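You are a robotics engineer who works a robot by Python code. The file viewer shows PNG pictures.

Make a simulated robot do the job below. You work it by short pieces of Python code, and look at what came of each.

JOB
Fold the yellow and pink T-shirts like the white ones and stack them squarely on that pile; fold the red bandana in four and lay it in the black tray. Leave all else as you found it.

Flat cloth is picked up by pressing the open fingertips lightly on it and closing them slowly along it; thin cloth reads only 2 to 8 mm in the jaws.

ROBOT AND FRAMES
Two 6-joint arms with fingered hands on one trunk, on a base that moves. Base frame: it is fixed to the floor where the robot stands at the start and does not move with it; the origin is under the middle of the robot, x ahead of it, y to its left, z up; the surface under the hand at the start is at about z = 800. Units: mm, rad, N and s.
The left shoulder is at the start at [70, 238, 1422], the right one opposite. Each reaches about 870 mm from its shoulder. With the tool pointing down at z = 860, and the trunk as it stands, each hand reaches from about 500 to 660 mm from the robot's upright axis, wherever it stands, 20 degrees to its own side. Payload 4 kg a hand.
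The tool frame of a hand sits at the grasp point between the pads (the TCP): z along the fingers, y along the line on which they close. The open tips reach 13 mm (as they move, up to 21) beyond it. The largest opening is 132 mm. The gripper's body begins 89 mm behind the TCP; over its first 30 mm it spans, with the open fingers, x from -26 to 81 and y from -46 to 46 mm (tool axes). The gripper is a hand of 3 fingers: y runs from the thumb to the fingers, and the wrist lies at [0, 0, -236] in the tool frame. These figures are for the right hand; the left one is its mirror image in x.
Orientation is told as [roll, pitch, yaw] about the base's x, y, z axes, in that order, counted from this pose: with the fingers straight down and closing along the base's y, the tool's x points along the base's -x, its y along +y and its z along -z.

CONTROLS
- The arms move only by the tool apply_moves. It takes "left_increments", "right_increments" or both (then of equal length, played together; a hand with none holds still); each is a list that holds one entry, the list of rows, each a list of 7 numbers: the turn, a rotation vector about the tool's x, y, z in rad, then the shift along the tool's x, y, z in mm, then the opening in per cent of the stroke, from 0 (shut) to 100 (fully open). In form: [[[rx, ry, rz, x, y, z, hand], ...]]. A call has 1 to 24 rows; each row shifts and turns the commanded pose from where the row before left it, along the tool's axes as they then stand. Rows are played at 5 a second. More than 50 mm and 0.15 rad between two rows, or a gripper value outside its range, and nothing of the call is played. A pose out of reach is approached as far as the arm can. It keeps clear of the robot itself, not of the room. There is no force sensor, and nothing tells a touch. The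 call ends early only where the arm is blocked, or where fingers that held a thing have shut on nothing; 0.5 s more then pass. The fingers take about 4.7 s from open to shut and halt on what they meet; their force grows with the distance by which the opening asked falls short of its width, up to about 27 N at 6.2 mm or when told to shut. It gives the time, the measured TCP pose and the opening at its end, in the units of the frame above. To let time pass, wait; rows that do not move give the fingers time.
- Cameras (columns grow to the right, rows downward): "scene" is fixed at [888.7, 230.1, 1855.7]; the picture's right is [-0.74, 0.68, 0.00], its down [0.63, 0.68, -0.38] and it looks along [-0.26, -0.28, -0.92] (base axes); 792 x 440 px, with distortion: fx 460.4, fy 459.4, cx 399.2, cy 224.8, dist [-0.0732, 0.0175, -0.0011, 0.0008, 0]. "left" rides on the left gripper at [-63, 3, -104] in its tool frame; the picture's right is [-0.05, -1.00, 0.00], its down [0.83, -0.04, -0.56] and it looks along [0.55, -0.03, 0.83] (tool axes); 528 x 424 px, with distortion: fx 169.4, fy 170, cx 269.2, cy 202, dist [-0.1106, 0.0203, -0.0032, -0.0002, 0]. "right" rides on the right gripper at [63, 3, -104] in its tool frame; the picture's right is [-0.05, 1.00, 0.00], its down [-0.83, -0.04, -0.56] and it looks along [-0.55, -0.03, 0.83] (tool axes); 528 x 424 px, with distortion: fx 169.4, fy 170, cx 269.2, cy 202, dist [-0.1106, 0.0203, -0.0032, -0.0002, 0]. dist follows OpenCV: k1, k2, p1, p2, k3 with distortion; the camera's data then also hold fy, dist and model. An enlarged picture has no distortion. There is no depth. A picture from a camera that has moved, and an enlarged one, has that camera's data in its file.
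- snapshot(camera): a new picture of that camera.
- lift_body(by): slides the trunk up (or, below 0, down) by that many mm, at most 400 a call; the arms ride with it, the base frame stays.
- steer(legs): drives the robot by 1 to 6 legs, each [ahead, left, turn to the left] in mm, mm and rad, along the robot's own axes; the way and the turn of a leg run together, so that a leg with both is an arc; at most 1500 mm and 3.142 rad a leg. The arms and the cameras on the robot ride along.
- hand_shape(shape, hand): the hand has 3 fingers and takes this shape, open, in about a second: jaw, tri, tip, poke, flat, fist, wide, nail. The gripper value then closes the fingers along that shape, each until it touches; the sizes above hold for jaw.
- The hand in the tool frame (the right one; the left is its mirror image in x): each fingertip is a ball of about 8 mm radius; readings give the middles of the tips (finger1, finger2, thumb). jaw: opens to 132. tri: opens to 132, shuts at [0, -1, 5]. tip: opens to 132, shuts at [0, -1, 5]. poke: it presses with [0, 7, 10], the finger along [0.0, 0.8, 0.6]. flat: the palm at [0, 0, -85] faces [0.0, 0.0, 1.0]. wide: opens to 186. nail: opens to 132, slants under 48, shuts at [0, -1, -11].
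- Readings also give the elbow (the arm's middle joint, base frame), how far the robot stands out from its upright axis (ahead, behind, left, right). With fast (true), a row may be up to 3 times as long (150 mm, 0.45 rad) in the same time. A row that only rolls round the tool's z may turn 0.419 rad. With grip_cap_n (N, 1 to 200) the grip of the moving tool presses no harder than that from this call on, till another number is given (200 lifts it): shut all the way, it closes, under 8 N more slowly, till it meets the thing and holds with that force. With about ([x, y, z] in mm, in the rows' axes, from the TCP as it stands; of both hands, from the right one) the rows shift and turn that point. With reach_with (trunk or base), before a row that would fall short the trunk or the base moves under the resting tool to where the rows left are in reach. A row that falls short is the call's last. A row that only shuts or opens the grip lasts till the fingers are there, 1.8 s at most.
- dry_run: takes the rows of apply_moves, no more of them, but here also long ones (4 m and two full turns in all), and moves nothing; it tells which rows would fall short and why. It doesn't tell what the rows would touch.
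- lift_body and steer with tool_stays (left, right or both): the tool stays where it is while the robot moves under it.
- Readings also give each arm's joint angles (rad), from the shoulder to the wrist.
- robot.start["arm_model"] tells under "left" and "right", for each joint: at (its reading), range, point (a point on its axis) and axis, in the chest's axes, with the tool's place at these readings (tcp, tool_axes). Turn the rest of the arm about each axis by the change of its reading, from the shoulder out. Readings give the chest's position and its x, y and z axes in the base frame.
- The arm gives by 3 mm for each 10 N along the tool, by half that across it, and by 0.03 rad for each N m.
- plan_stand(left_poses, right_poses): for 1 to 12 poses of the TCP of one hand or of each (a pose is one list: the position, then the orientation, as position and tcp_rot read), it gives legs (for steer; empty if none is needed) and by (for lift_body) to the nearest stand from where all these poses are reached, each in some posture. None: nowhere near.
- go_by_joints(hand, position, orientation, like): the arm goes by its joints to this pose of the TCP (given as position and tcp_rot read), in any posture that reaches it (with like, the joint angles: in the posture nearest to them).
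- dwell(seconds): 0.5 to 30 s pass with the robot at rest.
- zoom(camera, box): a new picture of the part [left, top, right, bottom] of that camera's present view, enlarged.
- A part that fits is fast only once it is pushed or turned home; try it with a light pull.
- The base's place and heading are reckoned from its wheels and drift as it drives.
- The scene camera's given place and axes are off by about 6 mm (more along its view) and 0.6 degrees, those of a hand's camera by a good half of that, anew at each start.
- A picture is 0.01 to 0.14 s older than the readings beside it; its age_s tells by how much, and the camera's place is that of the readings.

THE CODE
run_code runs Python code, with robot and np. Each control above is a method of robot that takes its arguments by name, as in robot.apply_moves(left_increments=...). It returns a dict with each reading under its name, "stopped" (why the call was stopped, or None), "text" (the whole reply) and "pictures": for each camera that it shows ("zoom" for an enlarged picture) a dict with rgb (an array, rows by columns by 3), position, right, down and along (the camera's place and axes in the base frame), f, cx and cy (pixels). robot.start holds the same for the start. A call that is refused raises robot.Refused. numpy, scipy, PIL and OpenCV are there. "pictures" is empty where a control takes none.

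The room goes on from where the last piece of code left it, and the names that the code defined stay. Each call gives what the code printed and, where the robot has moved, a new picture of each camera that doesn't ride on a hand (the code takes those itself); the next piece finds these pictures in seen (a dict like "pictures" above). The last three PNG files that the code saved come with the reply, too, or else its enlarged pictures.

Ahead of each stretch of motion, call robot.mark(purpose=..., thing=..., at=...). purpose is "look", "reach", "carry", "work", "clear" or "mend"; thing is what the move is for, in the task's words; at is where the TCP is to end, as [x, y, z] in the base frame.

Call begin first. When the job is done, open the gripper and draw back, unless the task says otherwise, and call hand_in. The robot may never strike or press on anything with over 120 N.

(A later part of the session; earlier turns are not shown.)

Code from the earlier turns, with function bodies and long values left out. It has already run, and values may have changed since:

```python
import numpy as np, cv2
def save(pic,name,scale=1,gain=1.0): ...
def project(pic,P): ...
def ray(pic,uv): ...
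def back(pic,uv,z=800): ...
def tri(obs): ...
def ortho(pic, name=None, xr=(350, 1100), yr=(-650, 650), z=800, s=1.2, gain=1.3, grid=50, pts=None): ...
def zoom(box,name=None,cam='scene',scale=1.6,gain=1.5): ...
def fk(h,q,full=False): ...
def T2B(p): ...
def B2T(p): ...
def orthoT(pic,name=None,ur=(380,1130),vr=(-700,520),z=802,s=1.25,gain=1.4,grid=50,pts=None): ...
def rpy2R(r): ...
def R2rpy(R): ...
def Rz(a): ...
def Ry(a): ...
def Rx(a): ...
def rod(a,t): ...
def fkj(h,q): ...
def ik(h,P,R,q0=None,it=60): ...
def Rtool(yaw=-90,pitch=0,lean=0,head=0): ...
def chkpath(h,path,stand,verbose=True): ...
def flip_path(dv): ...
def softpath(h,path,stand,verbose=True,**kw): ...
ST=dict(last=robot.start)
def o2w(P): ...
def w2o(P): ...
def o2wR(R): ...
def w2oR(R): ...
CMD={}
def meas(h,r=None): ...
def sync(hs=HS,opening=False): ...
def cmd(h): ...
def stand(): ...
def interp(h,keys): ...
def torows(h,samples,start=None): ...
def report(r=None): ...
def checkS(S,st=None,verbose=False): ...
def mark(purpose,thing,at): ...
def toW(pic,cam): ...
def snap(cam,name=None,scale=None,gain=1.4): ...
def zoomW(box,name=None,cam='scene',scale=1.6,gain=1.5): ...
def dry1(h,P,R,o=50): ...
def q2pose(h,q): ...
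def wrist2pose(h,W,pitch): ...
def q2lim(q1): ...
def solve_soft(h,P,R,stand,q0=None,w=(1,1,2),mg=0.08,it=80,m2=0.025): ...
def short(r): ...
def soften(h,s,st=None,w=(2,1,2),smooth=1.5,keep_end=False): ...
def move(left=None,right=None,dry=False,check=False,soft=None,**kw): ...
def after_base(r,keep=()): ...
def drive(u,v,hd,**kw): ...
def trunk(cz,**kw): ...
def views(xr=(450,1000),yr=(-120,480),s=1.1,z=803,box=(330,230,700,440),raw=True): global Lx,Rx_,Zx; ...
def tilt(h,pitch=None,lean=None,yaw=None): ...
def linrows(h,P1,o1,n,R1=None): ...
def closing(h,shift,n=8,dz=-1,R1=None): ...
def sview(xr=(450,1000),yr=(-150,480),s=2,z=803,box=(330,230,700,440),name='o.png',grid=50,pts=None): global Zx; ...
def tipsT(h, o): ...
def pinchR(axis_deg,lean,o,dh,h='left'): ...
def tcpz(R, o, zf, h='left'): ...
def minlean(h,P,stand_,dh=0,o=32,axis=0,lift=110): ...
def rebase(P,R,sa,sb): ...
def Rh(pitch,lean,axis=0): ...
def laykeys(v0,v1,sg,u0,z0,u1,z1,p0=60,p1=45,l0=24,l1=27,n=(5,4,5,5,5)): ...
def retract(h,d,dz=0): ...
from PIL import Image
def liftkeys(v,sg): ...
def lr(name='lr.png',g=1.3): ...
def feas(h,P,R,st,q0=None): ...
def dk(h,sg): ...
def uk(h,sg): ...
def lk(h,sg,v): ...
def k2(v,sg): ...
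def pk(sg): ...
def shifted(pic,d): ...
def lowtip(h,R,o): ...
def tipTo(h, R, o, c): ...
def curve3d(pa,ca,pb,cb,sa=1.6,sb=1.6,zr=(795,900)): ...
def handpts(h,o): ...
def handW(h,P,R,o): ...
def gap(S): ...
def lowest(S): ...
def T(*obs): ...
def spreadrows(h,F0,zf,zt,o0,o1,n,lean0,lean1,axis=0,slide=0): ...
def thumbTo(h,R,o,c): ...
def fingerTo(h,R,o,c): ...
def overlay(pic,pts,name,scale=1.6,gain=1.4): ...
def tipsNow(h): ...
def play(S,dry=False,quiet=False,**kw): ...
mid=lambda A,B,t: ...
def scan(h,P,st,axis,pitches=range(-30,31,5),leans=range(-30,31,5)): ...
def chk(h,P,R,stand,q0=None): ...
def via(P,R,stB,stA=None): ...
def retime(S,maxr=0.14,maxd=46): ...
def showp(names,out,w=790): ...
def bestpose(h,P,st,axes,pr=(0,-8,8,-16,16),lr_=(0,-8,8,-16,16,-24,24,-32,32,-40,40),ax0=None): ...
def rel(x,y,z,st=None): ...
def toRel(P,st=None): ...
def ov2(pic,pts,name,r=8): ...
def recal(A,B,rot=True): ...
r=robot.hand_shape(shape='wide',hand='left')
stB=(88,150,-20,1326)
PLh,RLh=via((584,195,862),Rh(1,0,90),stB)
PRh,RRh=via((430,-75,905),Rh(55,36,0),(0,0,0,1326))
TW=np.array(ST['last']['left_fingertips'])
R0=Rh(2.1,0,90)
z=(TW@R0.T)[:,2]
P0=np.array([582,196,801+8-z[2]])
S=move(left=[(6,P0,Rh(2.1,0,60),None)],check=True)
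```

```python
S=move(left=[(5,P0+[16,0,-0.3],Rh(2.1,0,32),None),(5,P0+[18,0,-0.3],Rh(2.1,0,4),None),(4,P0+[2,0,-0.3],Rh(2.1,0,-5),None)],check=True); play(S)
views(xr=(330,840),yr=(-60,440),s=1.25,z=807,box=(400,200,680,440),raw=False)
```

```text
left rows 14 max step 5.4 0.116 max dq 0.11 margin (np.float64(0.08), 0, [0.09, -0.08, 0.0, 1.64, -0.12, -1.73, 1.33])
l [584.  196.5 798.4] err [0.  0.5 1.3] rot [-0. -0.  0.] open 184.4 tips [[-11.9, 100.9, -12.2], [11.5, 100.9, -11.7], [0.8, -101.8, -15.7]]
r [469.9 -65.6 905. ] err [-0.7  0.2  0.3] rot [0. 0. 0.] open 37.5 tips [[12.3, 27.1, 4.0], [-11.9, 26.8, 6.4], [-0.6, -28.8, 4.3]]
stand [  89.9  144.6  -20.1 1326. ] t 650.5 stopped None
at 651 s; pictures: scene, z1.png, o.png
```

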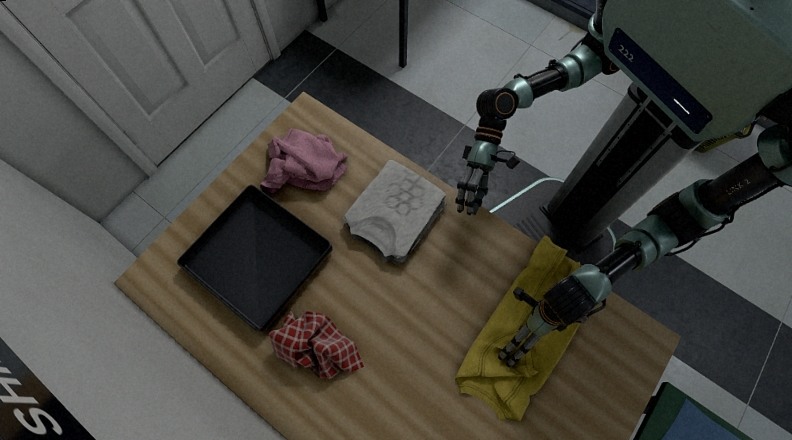

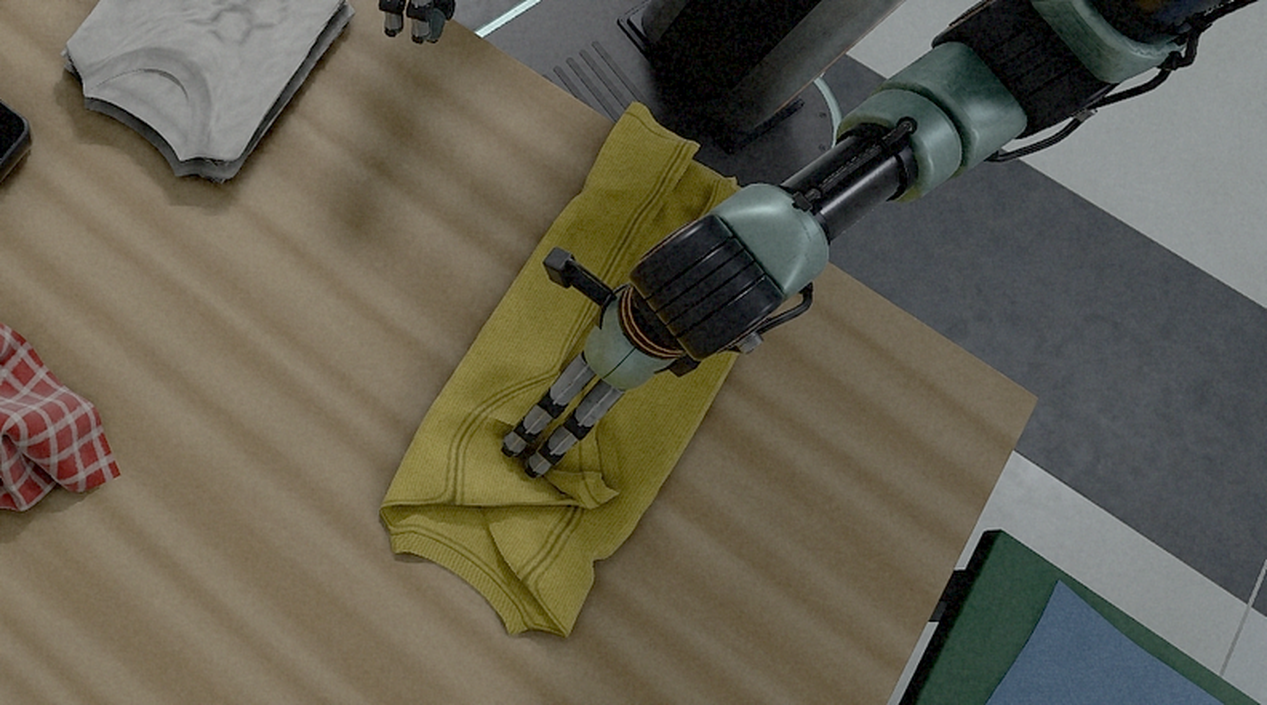

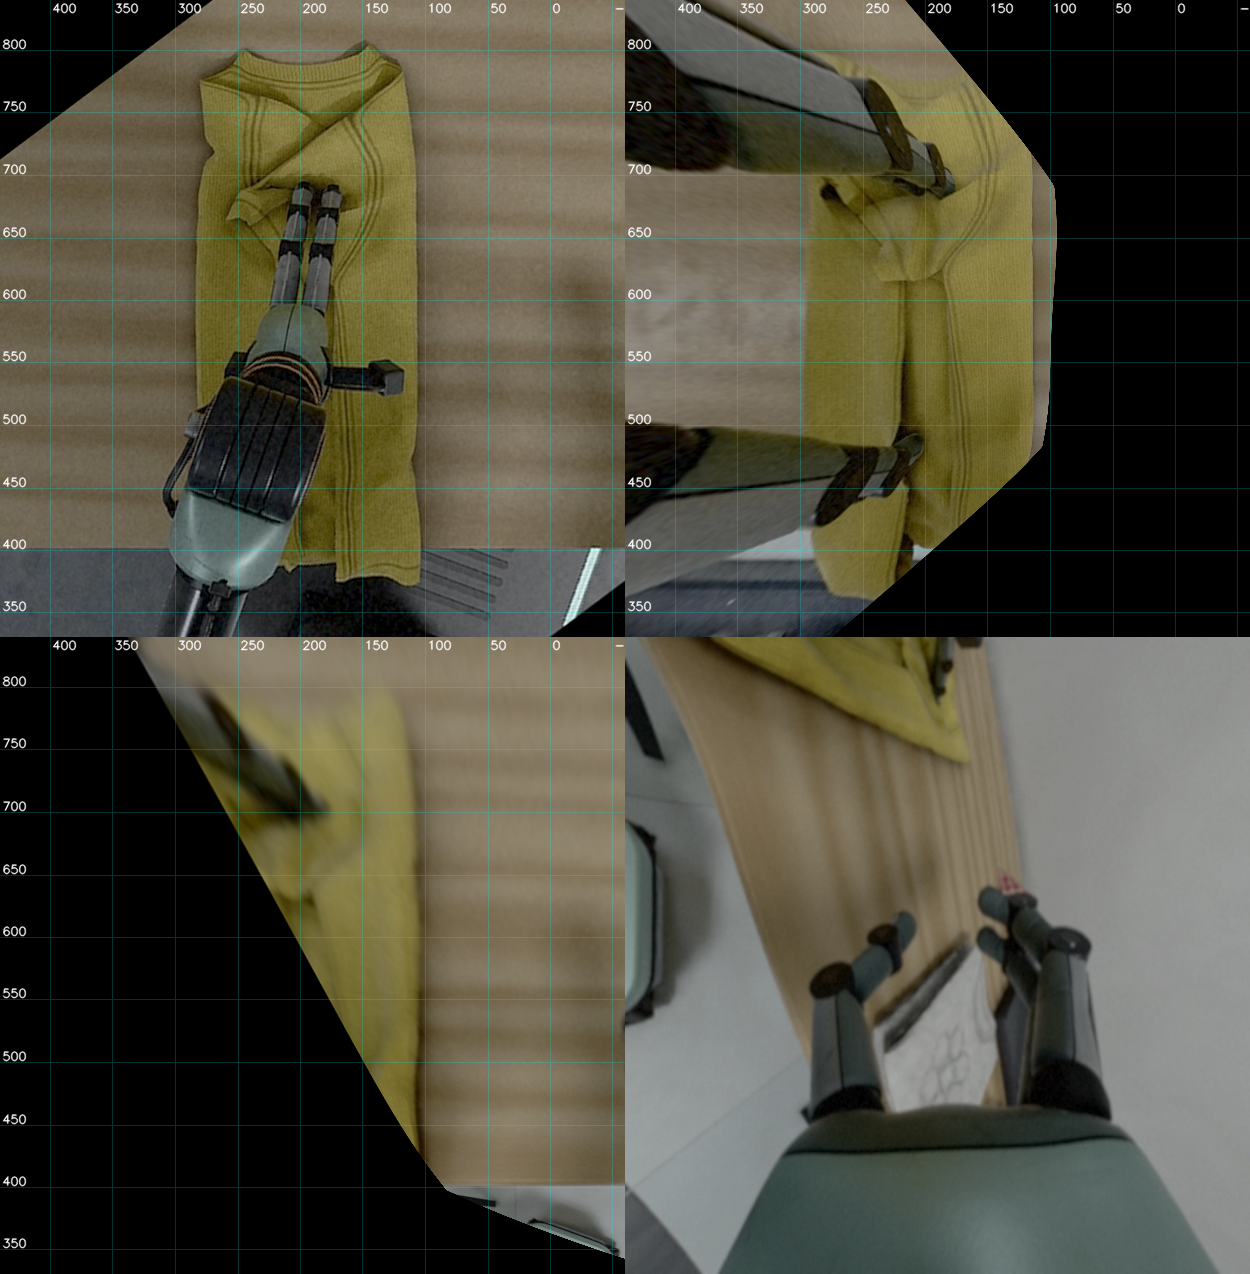

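```python
P1,R1=cmd('left')
mark('work','yellow T-shirt strip',P1+[-8,0,0])
move(left=[(2,P1+[-8,0,0],None,None),(4,P1+[-12,4,60],None,None)])
r=robot.hand_shape(shape='jaw',hand='left'); ST['last']=r; sync(('left',),opening=True); CMD['left'][2]=100
stB=(-58,195,0,1326)
for x in (388,350):
    print([feas(h,(x,195+s*56,806),Rh(68,-s*37,0),stB) for h,s in (('left',1),('right',-1))])
PLh,RLh=via((345,255,865),Rh(62,-38,0),stB); PRh,RRh=via((345,135,865),Rh(62,38,0),stB)
S=move(left=[(14,PLh,RLh,30)],right=[(14,PRh,RRh,30)],soft=True,check=True); print(PLh,PRh,gap(S),lowest(S))
```

```text
left rows 6 max step 20.4 0.0 max dq 0.06 margin (np.float64(0.08), 5, [0.06, -0.08, 0.0, 1.87, -0.1, -1.9, 0.24])
l [570.8 200.3 857.5] err [-1.2  0.3  0.4] rot [-0.  0.  0.] open 185.2 tips [[-11.9, 100.9, -12.2], [12.0, 102.5, -12.8], [0.8, -101.8, -15.7]]
r [470.  -65.5 905.1] err [-0.7  0.3  0.4] rot [ 0. -0.  0.] open 37.5 tips [[12.3, 27.1, 4.0], [-11.9, 26.8, 6.4], [-0.6, -28.8, 4.3]]
stand [  89.9  144.6  -20.1 1326. ] t 652.3 stopped None
[np.True_, np.True_]
[np.True_, np.True_]
left rows 14 max step 15.2 0.13 max dq 0.17 margin (np.float64(0.03), 6, [-0.37, -0.13, 0.0, 2.13, 0.27, -1.24, -0.16])
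right rows 14 max step 4.6 0.025 max dq 0.04 margin (np.float64(0.02), 0, [-0.45, -0.14, 0.0, 2.06, 0.81, -0.94, -0.73])
[488.95  62.12 865.  ] [447.63 -50.54 865.  ] [181, 176, 170, 166, 162, 160, 157, 147, 130, 115, 102, 92, 84, 79] {'left': [840, 837, 834, 831, 828, 825, 822, 821, 821, 821, 823, 825, 826, 825], 'right': [870, 867, 864, 860, 856, 852, 848, 844, 840, 836, 832, 829, 827, 825]}
at 653 s; pictures: scene
```

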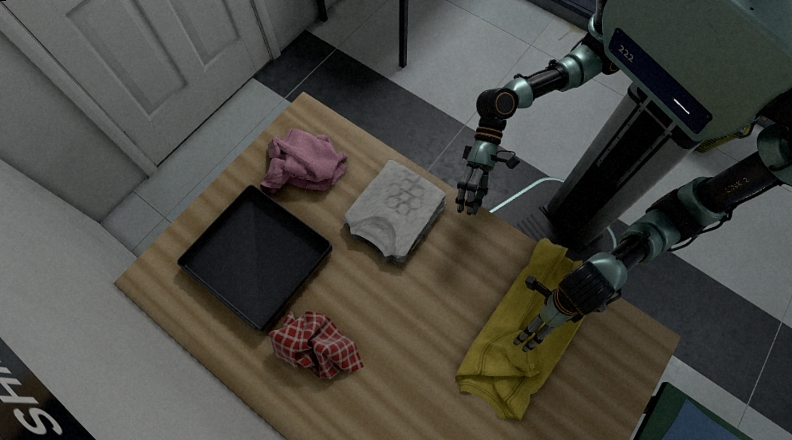

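```python
PLh,RLh=via((345,255,888),Rh(62,-38,0),stB); PRh,RRh=via((345,135,888),Rh(62,38,0),stB)
S=move(left=[(5,(545,160,893),Rh(22,-16,-12),60),(7,PLh,RLh,30)],right=[(12,PRh,RRh,30)],soft=True,check=True); print(gap(S),lowest(S))
mark('reach','yellow T-shirt hem',(345,255,888))
play(S); drive(*stB[:3])
views(xr=(330,840),yr=(-60,440),s=1.25,z=805,box=(400,200,680,440),raw=False); lr()
```

```text
left rows 12 max step 20.0 0.152 max dq 0.23 margin (np.float64(0.03), 9, [-0.54, -0.13, 0.0, 2.09, 0.79, -0.87, -0.72])
right rows 12 max step 3.5 0.026 max dq 0.04 margin (np.float64(0.02), 0, [-0.45, -0.14, 0.0, 2.06, 0.81, -0.94, -0.73])
[183, 182, 181, 181, 179, 175, 165, 143, 121, 102, 88, 79] {'left': [845, 850, 856, 861, 863, 860, 857, 854, 852, 852, 850, 848], 'right': [870, 869, 867, 865, 862, 860, 857, 855, 853, 851, 849, 848]}
l [489.   62.5 887.2] err [ 0.   0.4 -0.8] rot [ 0.01 -0.    0.01] open 37.0 tips [[-12.1, 25.3, 5.1], [12.4, 25.7, 5.0], [0.0, -24.0, 2.5]]
r [446.9 -50.4 888.8] err [-0.7  0.2  0.8] rot [ 0.   -0.01  0.  ] open 37.5 tips [[12.3, 27.1, 4.0], [-11.9, 26.8, 6.4], [-0.6, -28.8, 4.3]]
stand [  89.9  144.6  -20.1 1326. ] t 656.3 stopped None
l [345.8 253.9 888.3] err [0. 0. 0.] rot [0. 0. 0.] open 38.3 tips [[-11.3, 27.7, 5.2], [11.8, 26.8, 5.2], [-0.1, -29.2, 5.0]]
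r [344.9 133.8 889.1] err [0. 0. 0.] rot [0. 0. 0.] open 37.5 tips [[12.3, 27.1, 4.0], [-11.9, 26.8, 6.4], [-0.6, -28.8, 4.3]]
stand [ -55.   196.5    0.1 1326. ] t 658.2 stopped None
at 658 s; pictures: scene, z1.png, o.png, lr.png
```

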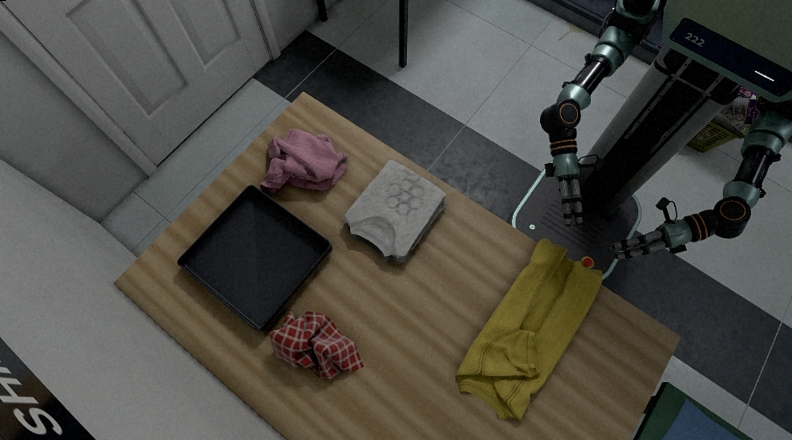

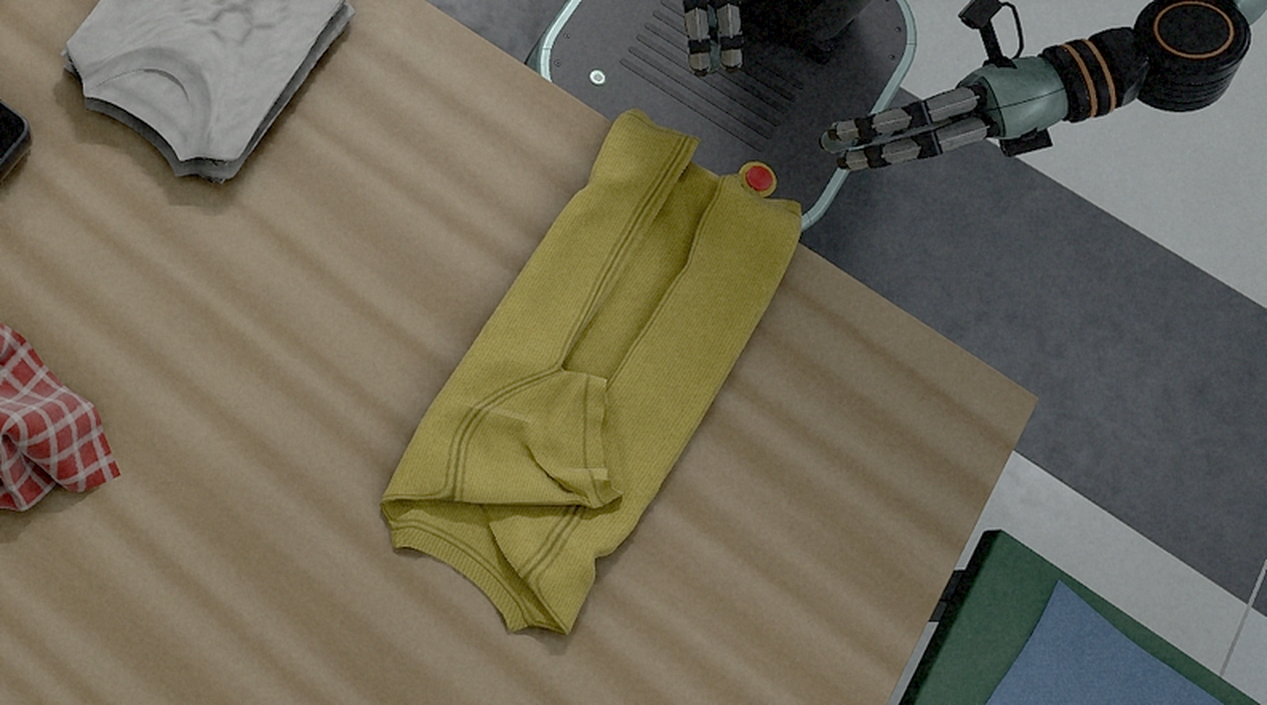

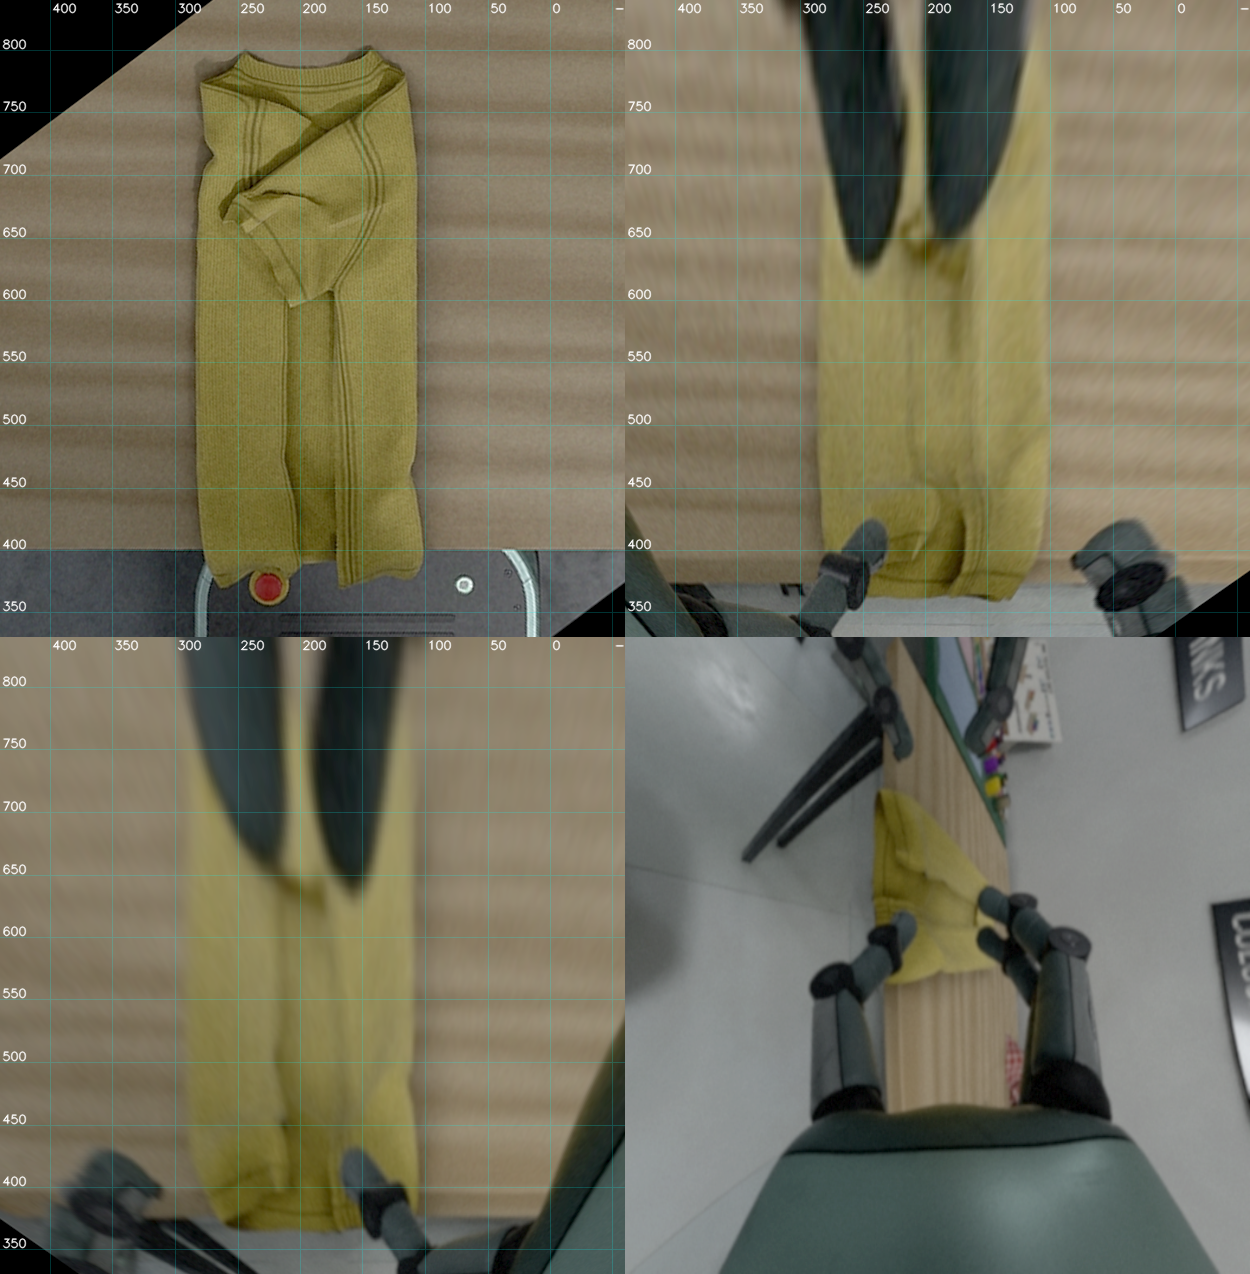

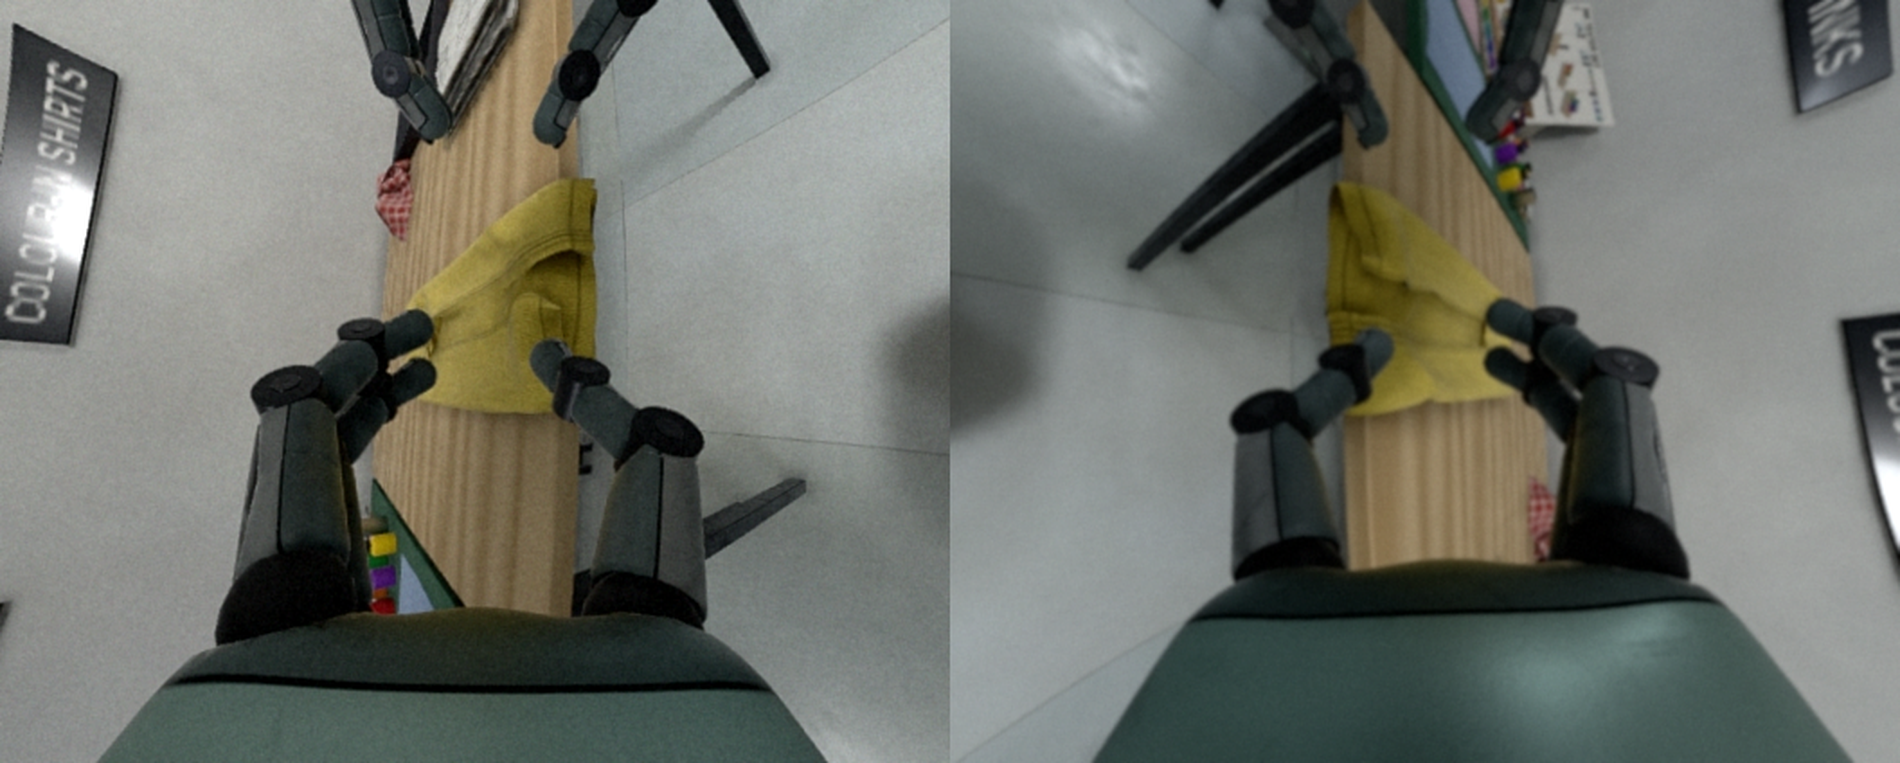

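```python
RLg=Rh(68,-37,0); RRg=Rh(68,37,0)
S=move(left=[(7,(338,250,806),RLg,60/1.32)],right=[(7,(338,138,806),RRg,60/1.32)],soft=True,check=True); print(gap(S)); play(S)
ZL=zoomW((190,40,370,330),'zl.png','left'); ZR=zoomW((168,40,348,330),'zr.png','right')
def line_on(pic,P0,P1,name,col=(255,0,0),n=40):
    im=np.array(Image.open(name)); pts=project(pic,np.linspace(np.array(P0,float),np.array(P1,float),n))*1.6
    for q in pts: cv2.circle(im,(int(q[0]),int(q[1])),2,col,-1)
    Image.fromarray(im).save(name)
for pic,nm in ((ZL,'zl.png'),(ZR,'zr.png')): line_on(pic,(400,0,800),(400,400,800),nm)
```

```text
left rows 7 max step 15.6 0.021 max dq 0.11 margin (np.float64(0.03), 0, [-0.54, -0.13, 0.0, 1.97, 1.1, -0.81, -1.11])
right rows 7 max step 15.7 0.02 max dq 0.11 margin (np.float64(0.05), 6, [-0.5, -0.11, 0.0, 1.65, 1.51, -0.65, -1.63])
[79, 77, 76, 74, 73, 72, 71]
l [338.9 249.7 805.8] err [ 0.9 -0.3 -0.2] rot [0. 0. 0.] open 59.1 tips [[-11.5, 38.5, 5.3], [11.6, 38.3, 4.6], [0.2, -39.3, 3.9]]
r [339.5 137.8 806. ] err [ 1.5 -0.2  0. ] rot [0.   0.01 0.  ] open 58.6 tips [[12.2, 37.1, 5.2], [-12.0, 36.9, 6.3], [-0.3, -39.7, 4.1]]
stand [ -55.   196.5    0.1 1326. ] t 660.1 stopped None
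at 660 s; pictures: scene, zl.png, zr.png
```

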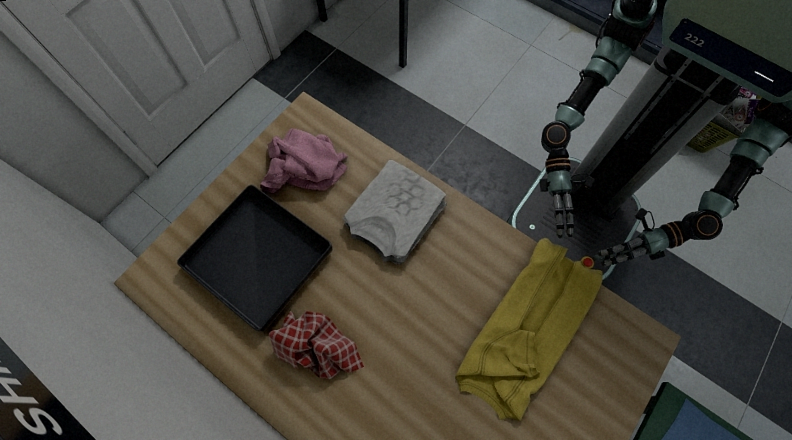

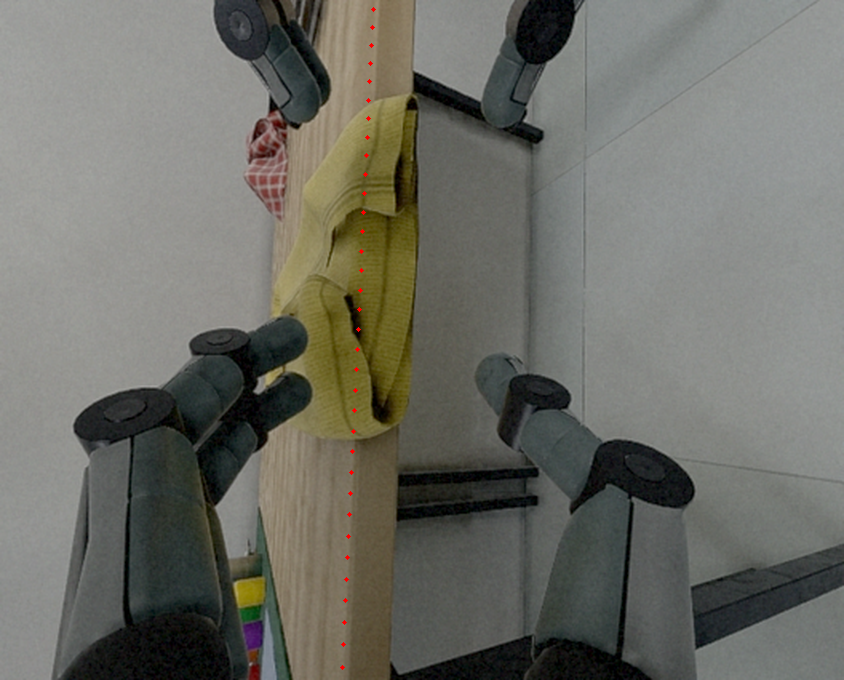

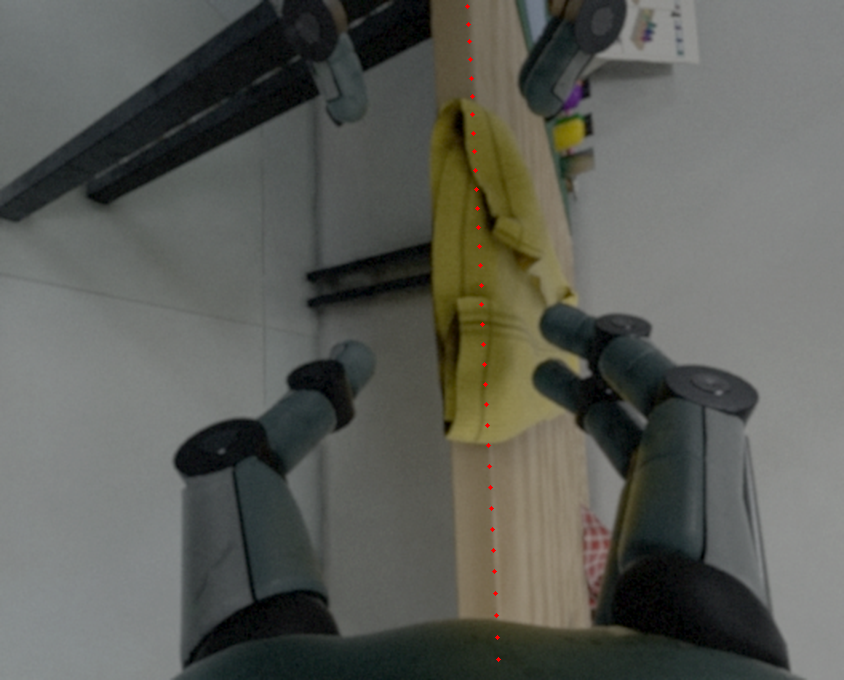

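```python
Z1=zoomW((530,195,650,295),'z2.png'); overlay(Z1,np.vstack([tipsNow('right'),tipsNow('left')]),'z2.png'); line_on(Z1,(400,0,800),(400,400,800),'z2.png')
```

```text
at 660 s; pictures: z2.png
```

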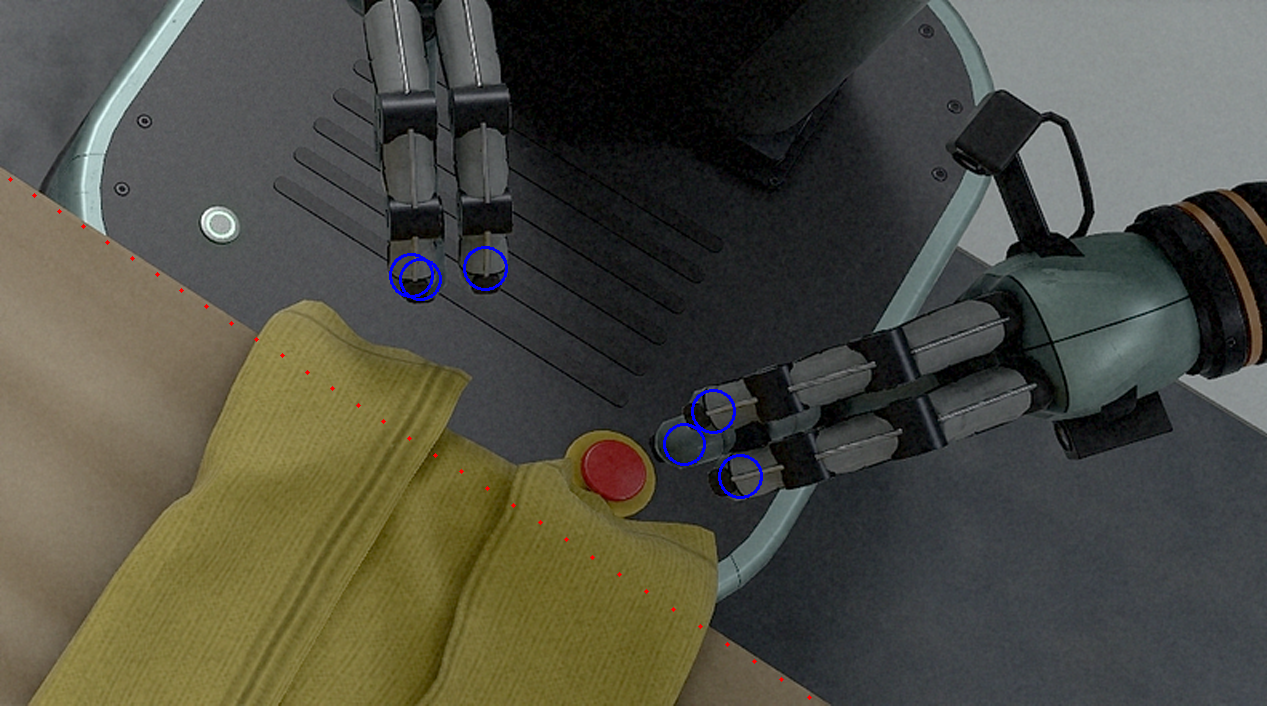

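```python
def thumbC(h,R,o,c): return np.array(c,float)-(tipsT(h,o)@R.T)[2]
def edgeclose(h,R,o0,c0,c1,n=9):
    out=[]
    for t in np.arange(1,n+1)/n:
        o=o0*(1-t); out.append((thumbC(h,R,o,np.array(c0)*(1-t)+np.array(c1)*t),R,o/1.32))
    return out+[out[-1]]*2
cl0,cl1=(387,255,768),(387,255,795); cr0,cr1=(387,135,768),(387,135,795)
mark('reach','yellow T-shirt hem',thumbC('left',RLg,0,cl1))
move(left=[(6,thumbC('left',RLg,60,cl0),RLg,None)],right=[(6,thumbC('right',RRg,60,cr0),RRg,None)],soft=True)
Lx=snap('left');Rx_=snap('right');lr('a.png')
play({'left':edgeclose('left',RLg,60,cl0,cl1,11),'right':edgeclose('right',RRg,60,cr0,cr1,11)})
Lx=snap('left');Rx_=snap('right');lr(); Z1=zoomW((510,205,630,305),'z2.png')
```

```text
left rows 6 max step 13.2 0.002 max dq 0.04 margin (np.float64(0.04), 0, [-0.48, -0.12, 0.0, 1.63, 1.49, -0.66, -1.62])
right rows 6 max step 13.2 0.0 max dq 0.04 margin (np.float64(0.05), 0, [-0.49, -0.11, 0.0, 1.64, 1.5, -0.65, -1.62])
l [400.5 257.5 804.4] err [ 1.6  0.4 -0.6] rot [ 0.  0. -0.] open 59.1 tips [[-11.5, 38.5, 5.3], [11.6, 38.3, 4.6], [0.2, -39.3, 3.9]]
r [399.8 133.2 804.6] err [ 1.   0.3 -0.4] rot [0. 0. 0.] open 58.9 tips [[12.2, 37.1, 5.2], [-12.0, 36.9, 6.3], [-0.3, -39.7, 4.1]]
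stand [ -55.   196.5    0.1 1326. ] t 661.7 stopped None
l [388.3 256.7 805.4] err [ 0.7 -0.5  1.3] rot [ 0. -0. -0.] open 11.1 tips [[-11.9, 8.0, 2.6], [11.6, 11.0, 4.5], [0.1, -5.9, 0.3]]
r [388.9 133.7 805.8] err [1.3 0.8 1.7] rot [-0. -0.  0.] open 8.4 tips [[12.3, 2.9, 4.9], [-12.9, 10.0, 5.5], [-0.3, -18.2, 3.1]]
stand [ -55.   196.5    0.1 1326.1] t 664.8 stopped None
at 665 s; pictures: scene, a.png, lr.png, z2.png
```

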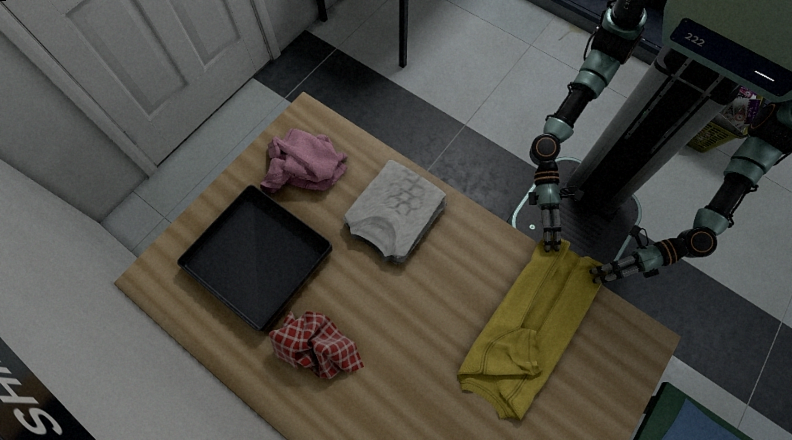

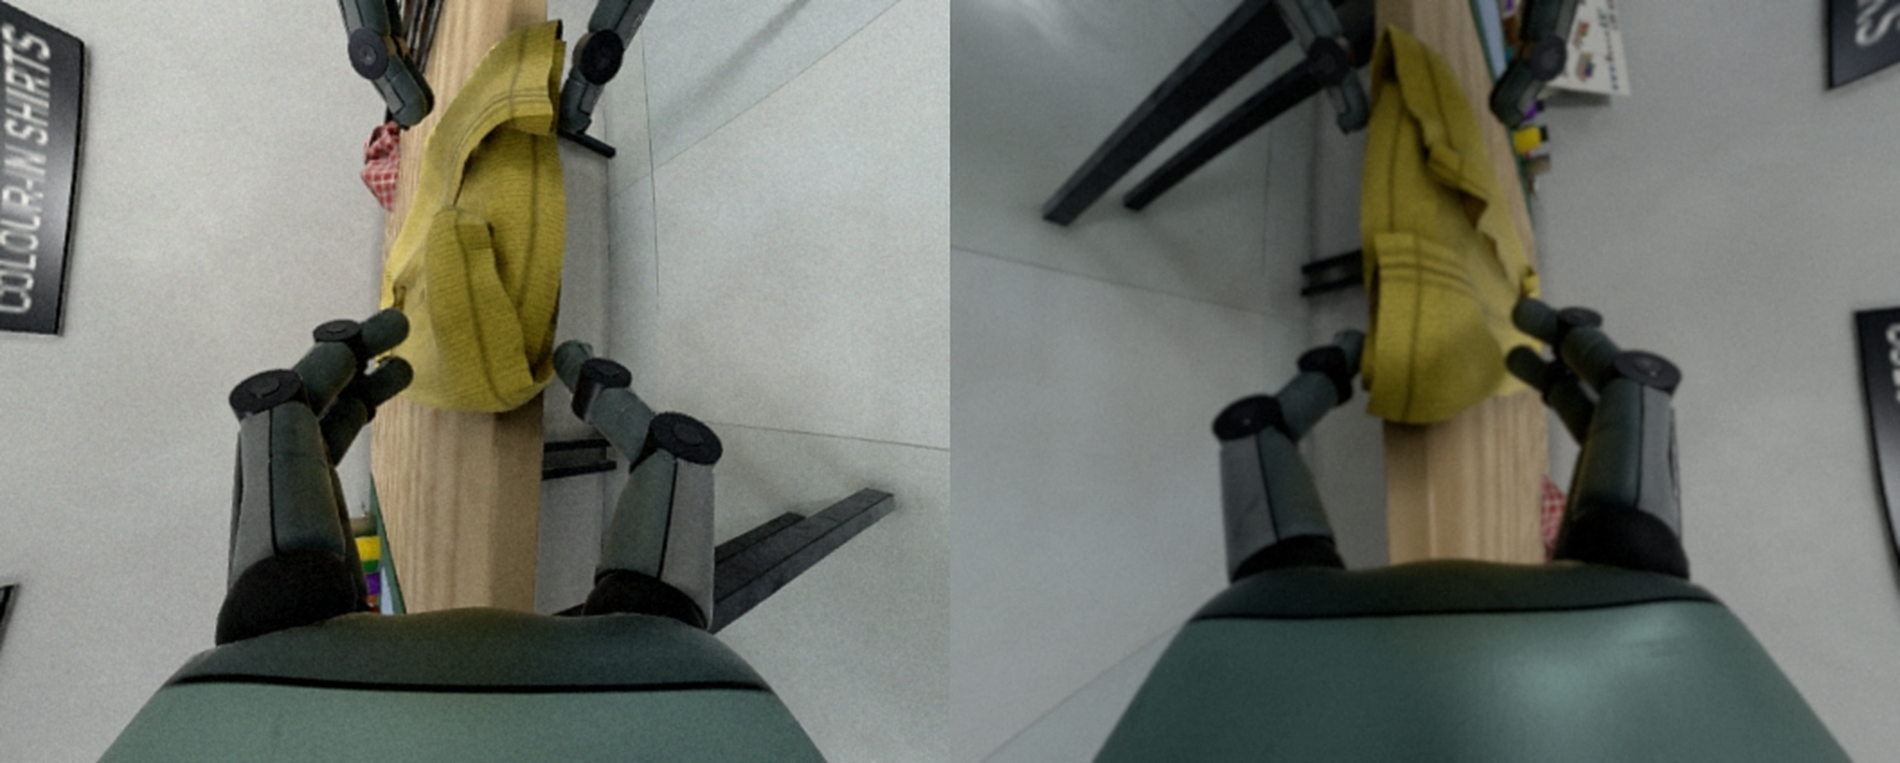

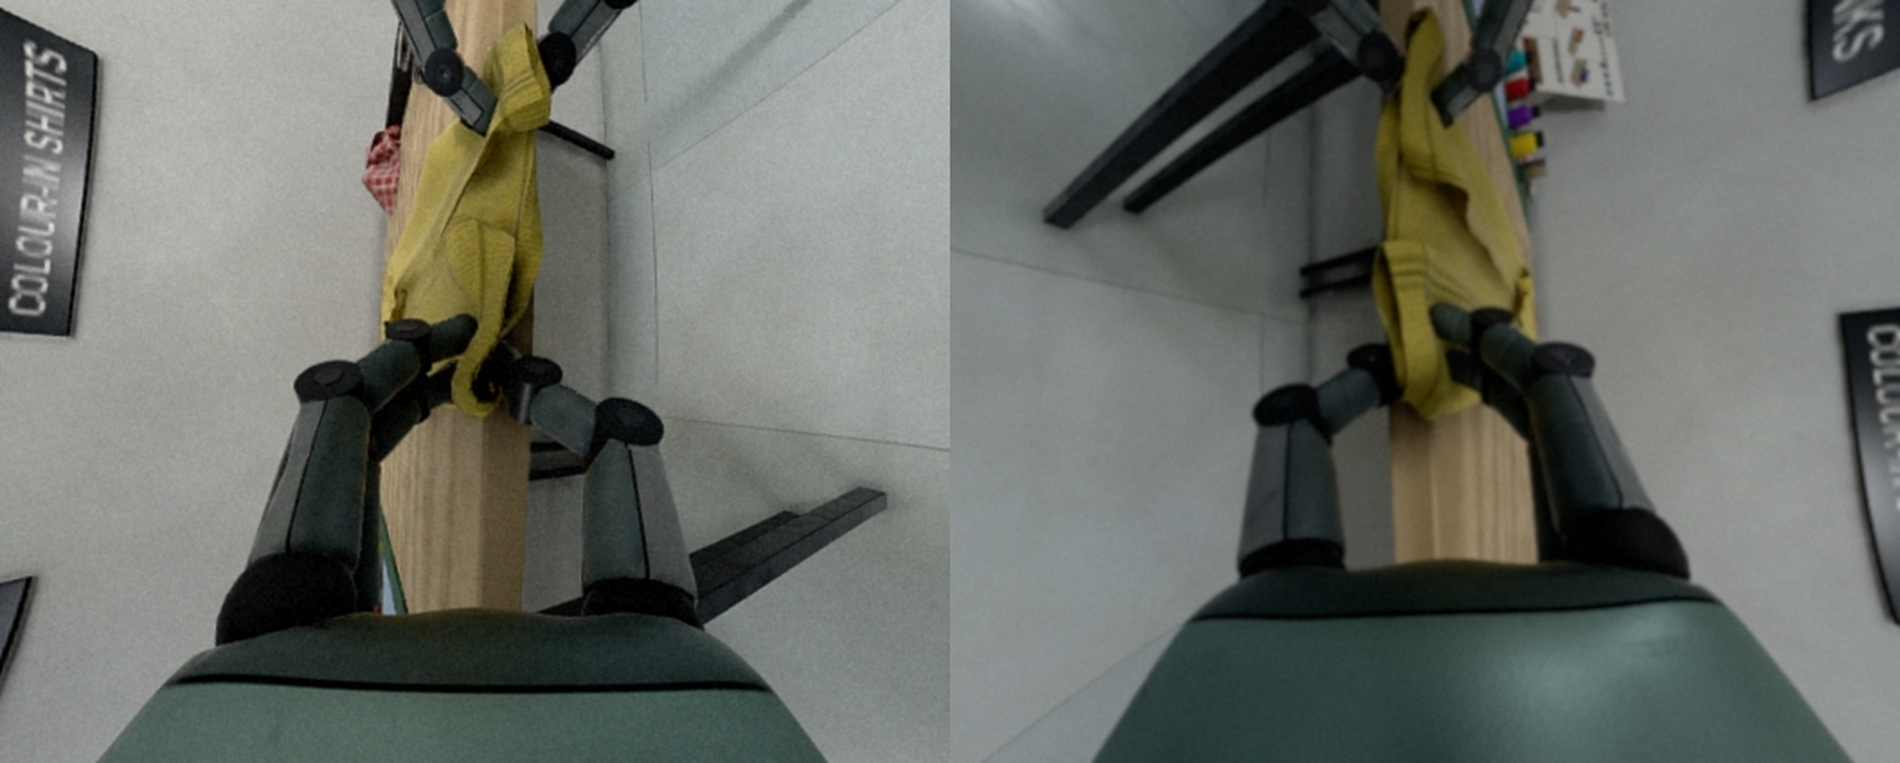

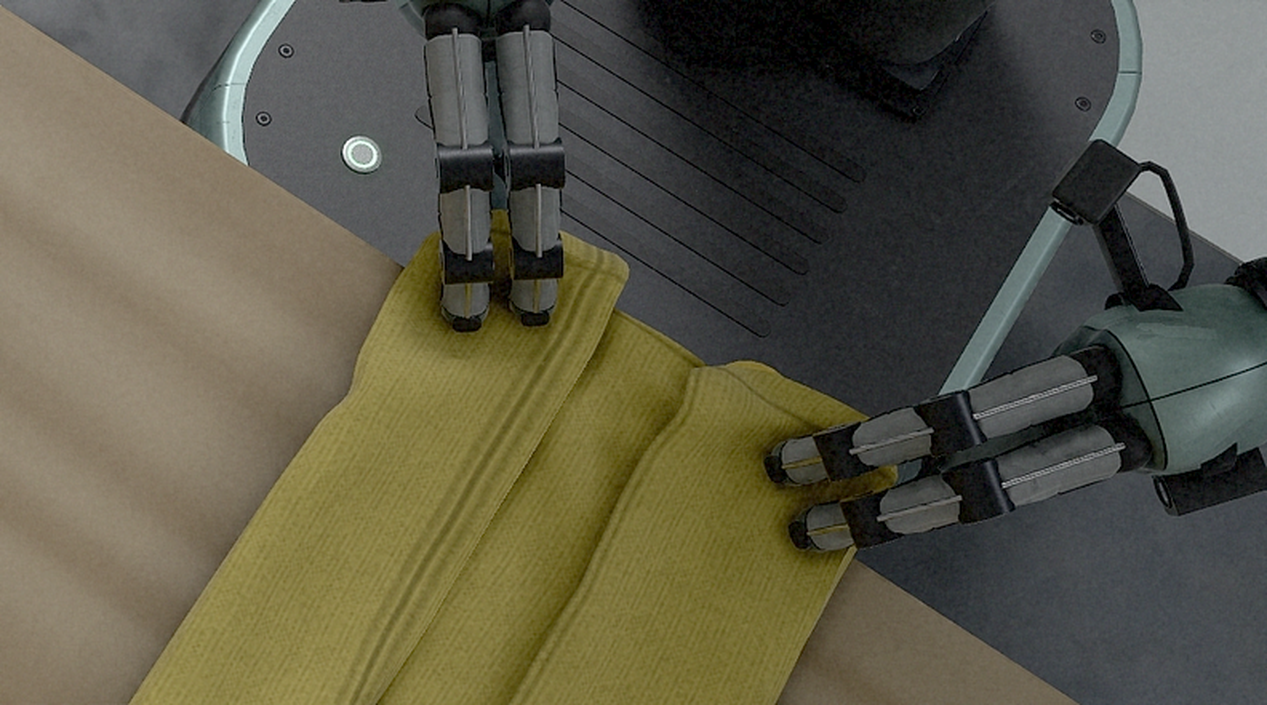

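```python
print(tipsNow('left').round(1),tipsNow('right').round(1))
a=zoomW((215,140,345,260),None,'left'); b=zoomW((240,0,350,100),None,'left'); c=zoomW((195,140,325,260),None,'right'); d=zoomW((205,0,315,100),None,'right')
def grid4(ps,name,w=700,g=1.6):
    ims=[cv2.resize(np.clip(255*(p['rgb']/255.)**(1/g),0,255).astype(np.uint8),(w,int(w*p['rgb'].shape[0]/p['rgb'].shape[1])),interpolation=cv2.INTER_CUBIC) for p in ps]
    H=max(i.shape[0] for i in ims); ims=[np.vstack([i,np.zeros((H-i.shape[0],w,3),np.uint8)]) for i in ims]
    Image.fromarray(np.vstack([np.hstack(ims[i:i+2]) for i in range(0,len(ims),2)])).save(name)
grid4([a,c,d,b],'a.png')
```

```text
[[386.6 245.6 814.7]
 [402.3 263.2 811.7]
 [386.4 256.6 799.8]] [[386.7 146.4 809.8]
 [403.9 126.7 810.6]
 [384.6 135.3 787.9]]
at 665 s; pictures: a.png
```

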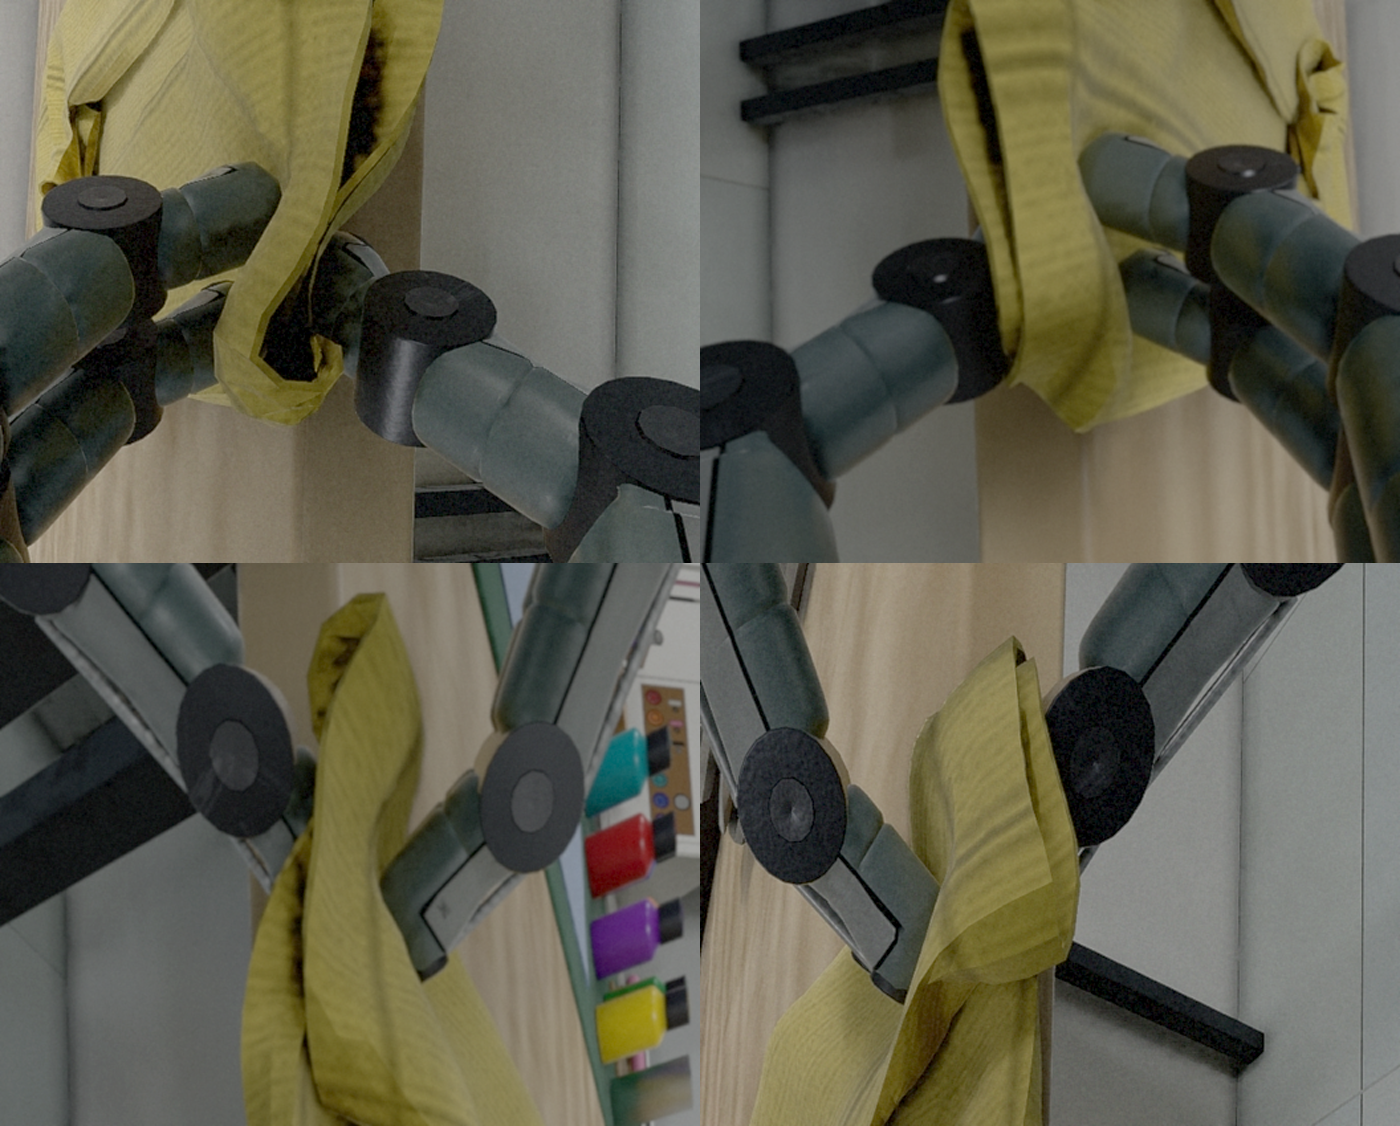

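```python
PL,RL=cmd('left'); PR,RR=cmd('right')
mark('work','yellow T-shirt, half fold',(770,255,830))
S=move(left=[(3,PL+[0,0,10],None,0),(4,PL+[8,0,45],Rh(60,-37,0),0)],right=[(3,PR+[0,0,10],None,0),(4,PR+[8,0,45],Rh(60,37,0),0)],soft=True,check=True); play(S)
a=zoomW((215,140,345,260),None,'left'); b=zoomW((240,0,350,100),None,'left'); c=zoomW((195,140,325,260),None,'right'); d=zoomW((205,0,315,100),None,'right')
grid4([a,c,d,b],'a.png')
```

```text
left rows 7 max step 11.2 0.047 max dq 0.16 margin (np.float64(0.03), 6, [-0.38, -0.13, 0.0, 1.8, 1.01, -0.76, -1.01])
right rows 7 max step 11.2 0.047 max dq 0.17 margin (np.float64(0.05), 6, [-0.38, -0.11, 0.0, 1.8, 1.02, -0.75, -1.01])
l [397.2 256.1 847.9] err [ 1.7 -1.  -1.2] rot [-0. -0. -0.] open 5.9 tips [[-12.3, 8.9, 3.6], [12.0, 8.5, 4.0], [0.1, -5.7, 1.0]]
r [397.  133.9 847.7] err [ 1.4  1.1 -1.4] rot [-0.  0.  0.] open 5.1 tips [[12.1, 2.5, 4.7], [-12.2, 3.4, 5.3], [0.2, -14.1, 2.1]]
stand [ -55.   196.5    0.1 1326. ] t 667.2 stopped None
at 667 s; pictures: scene, a.png
```

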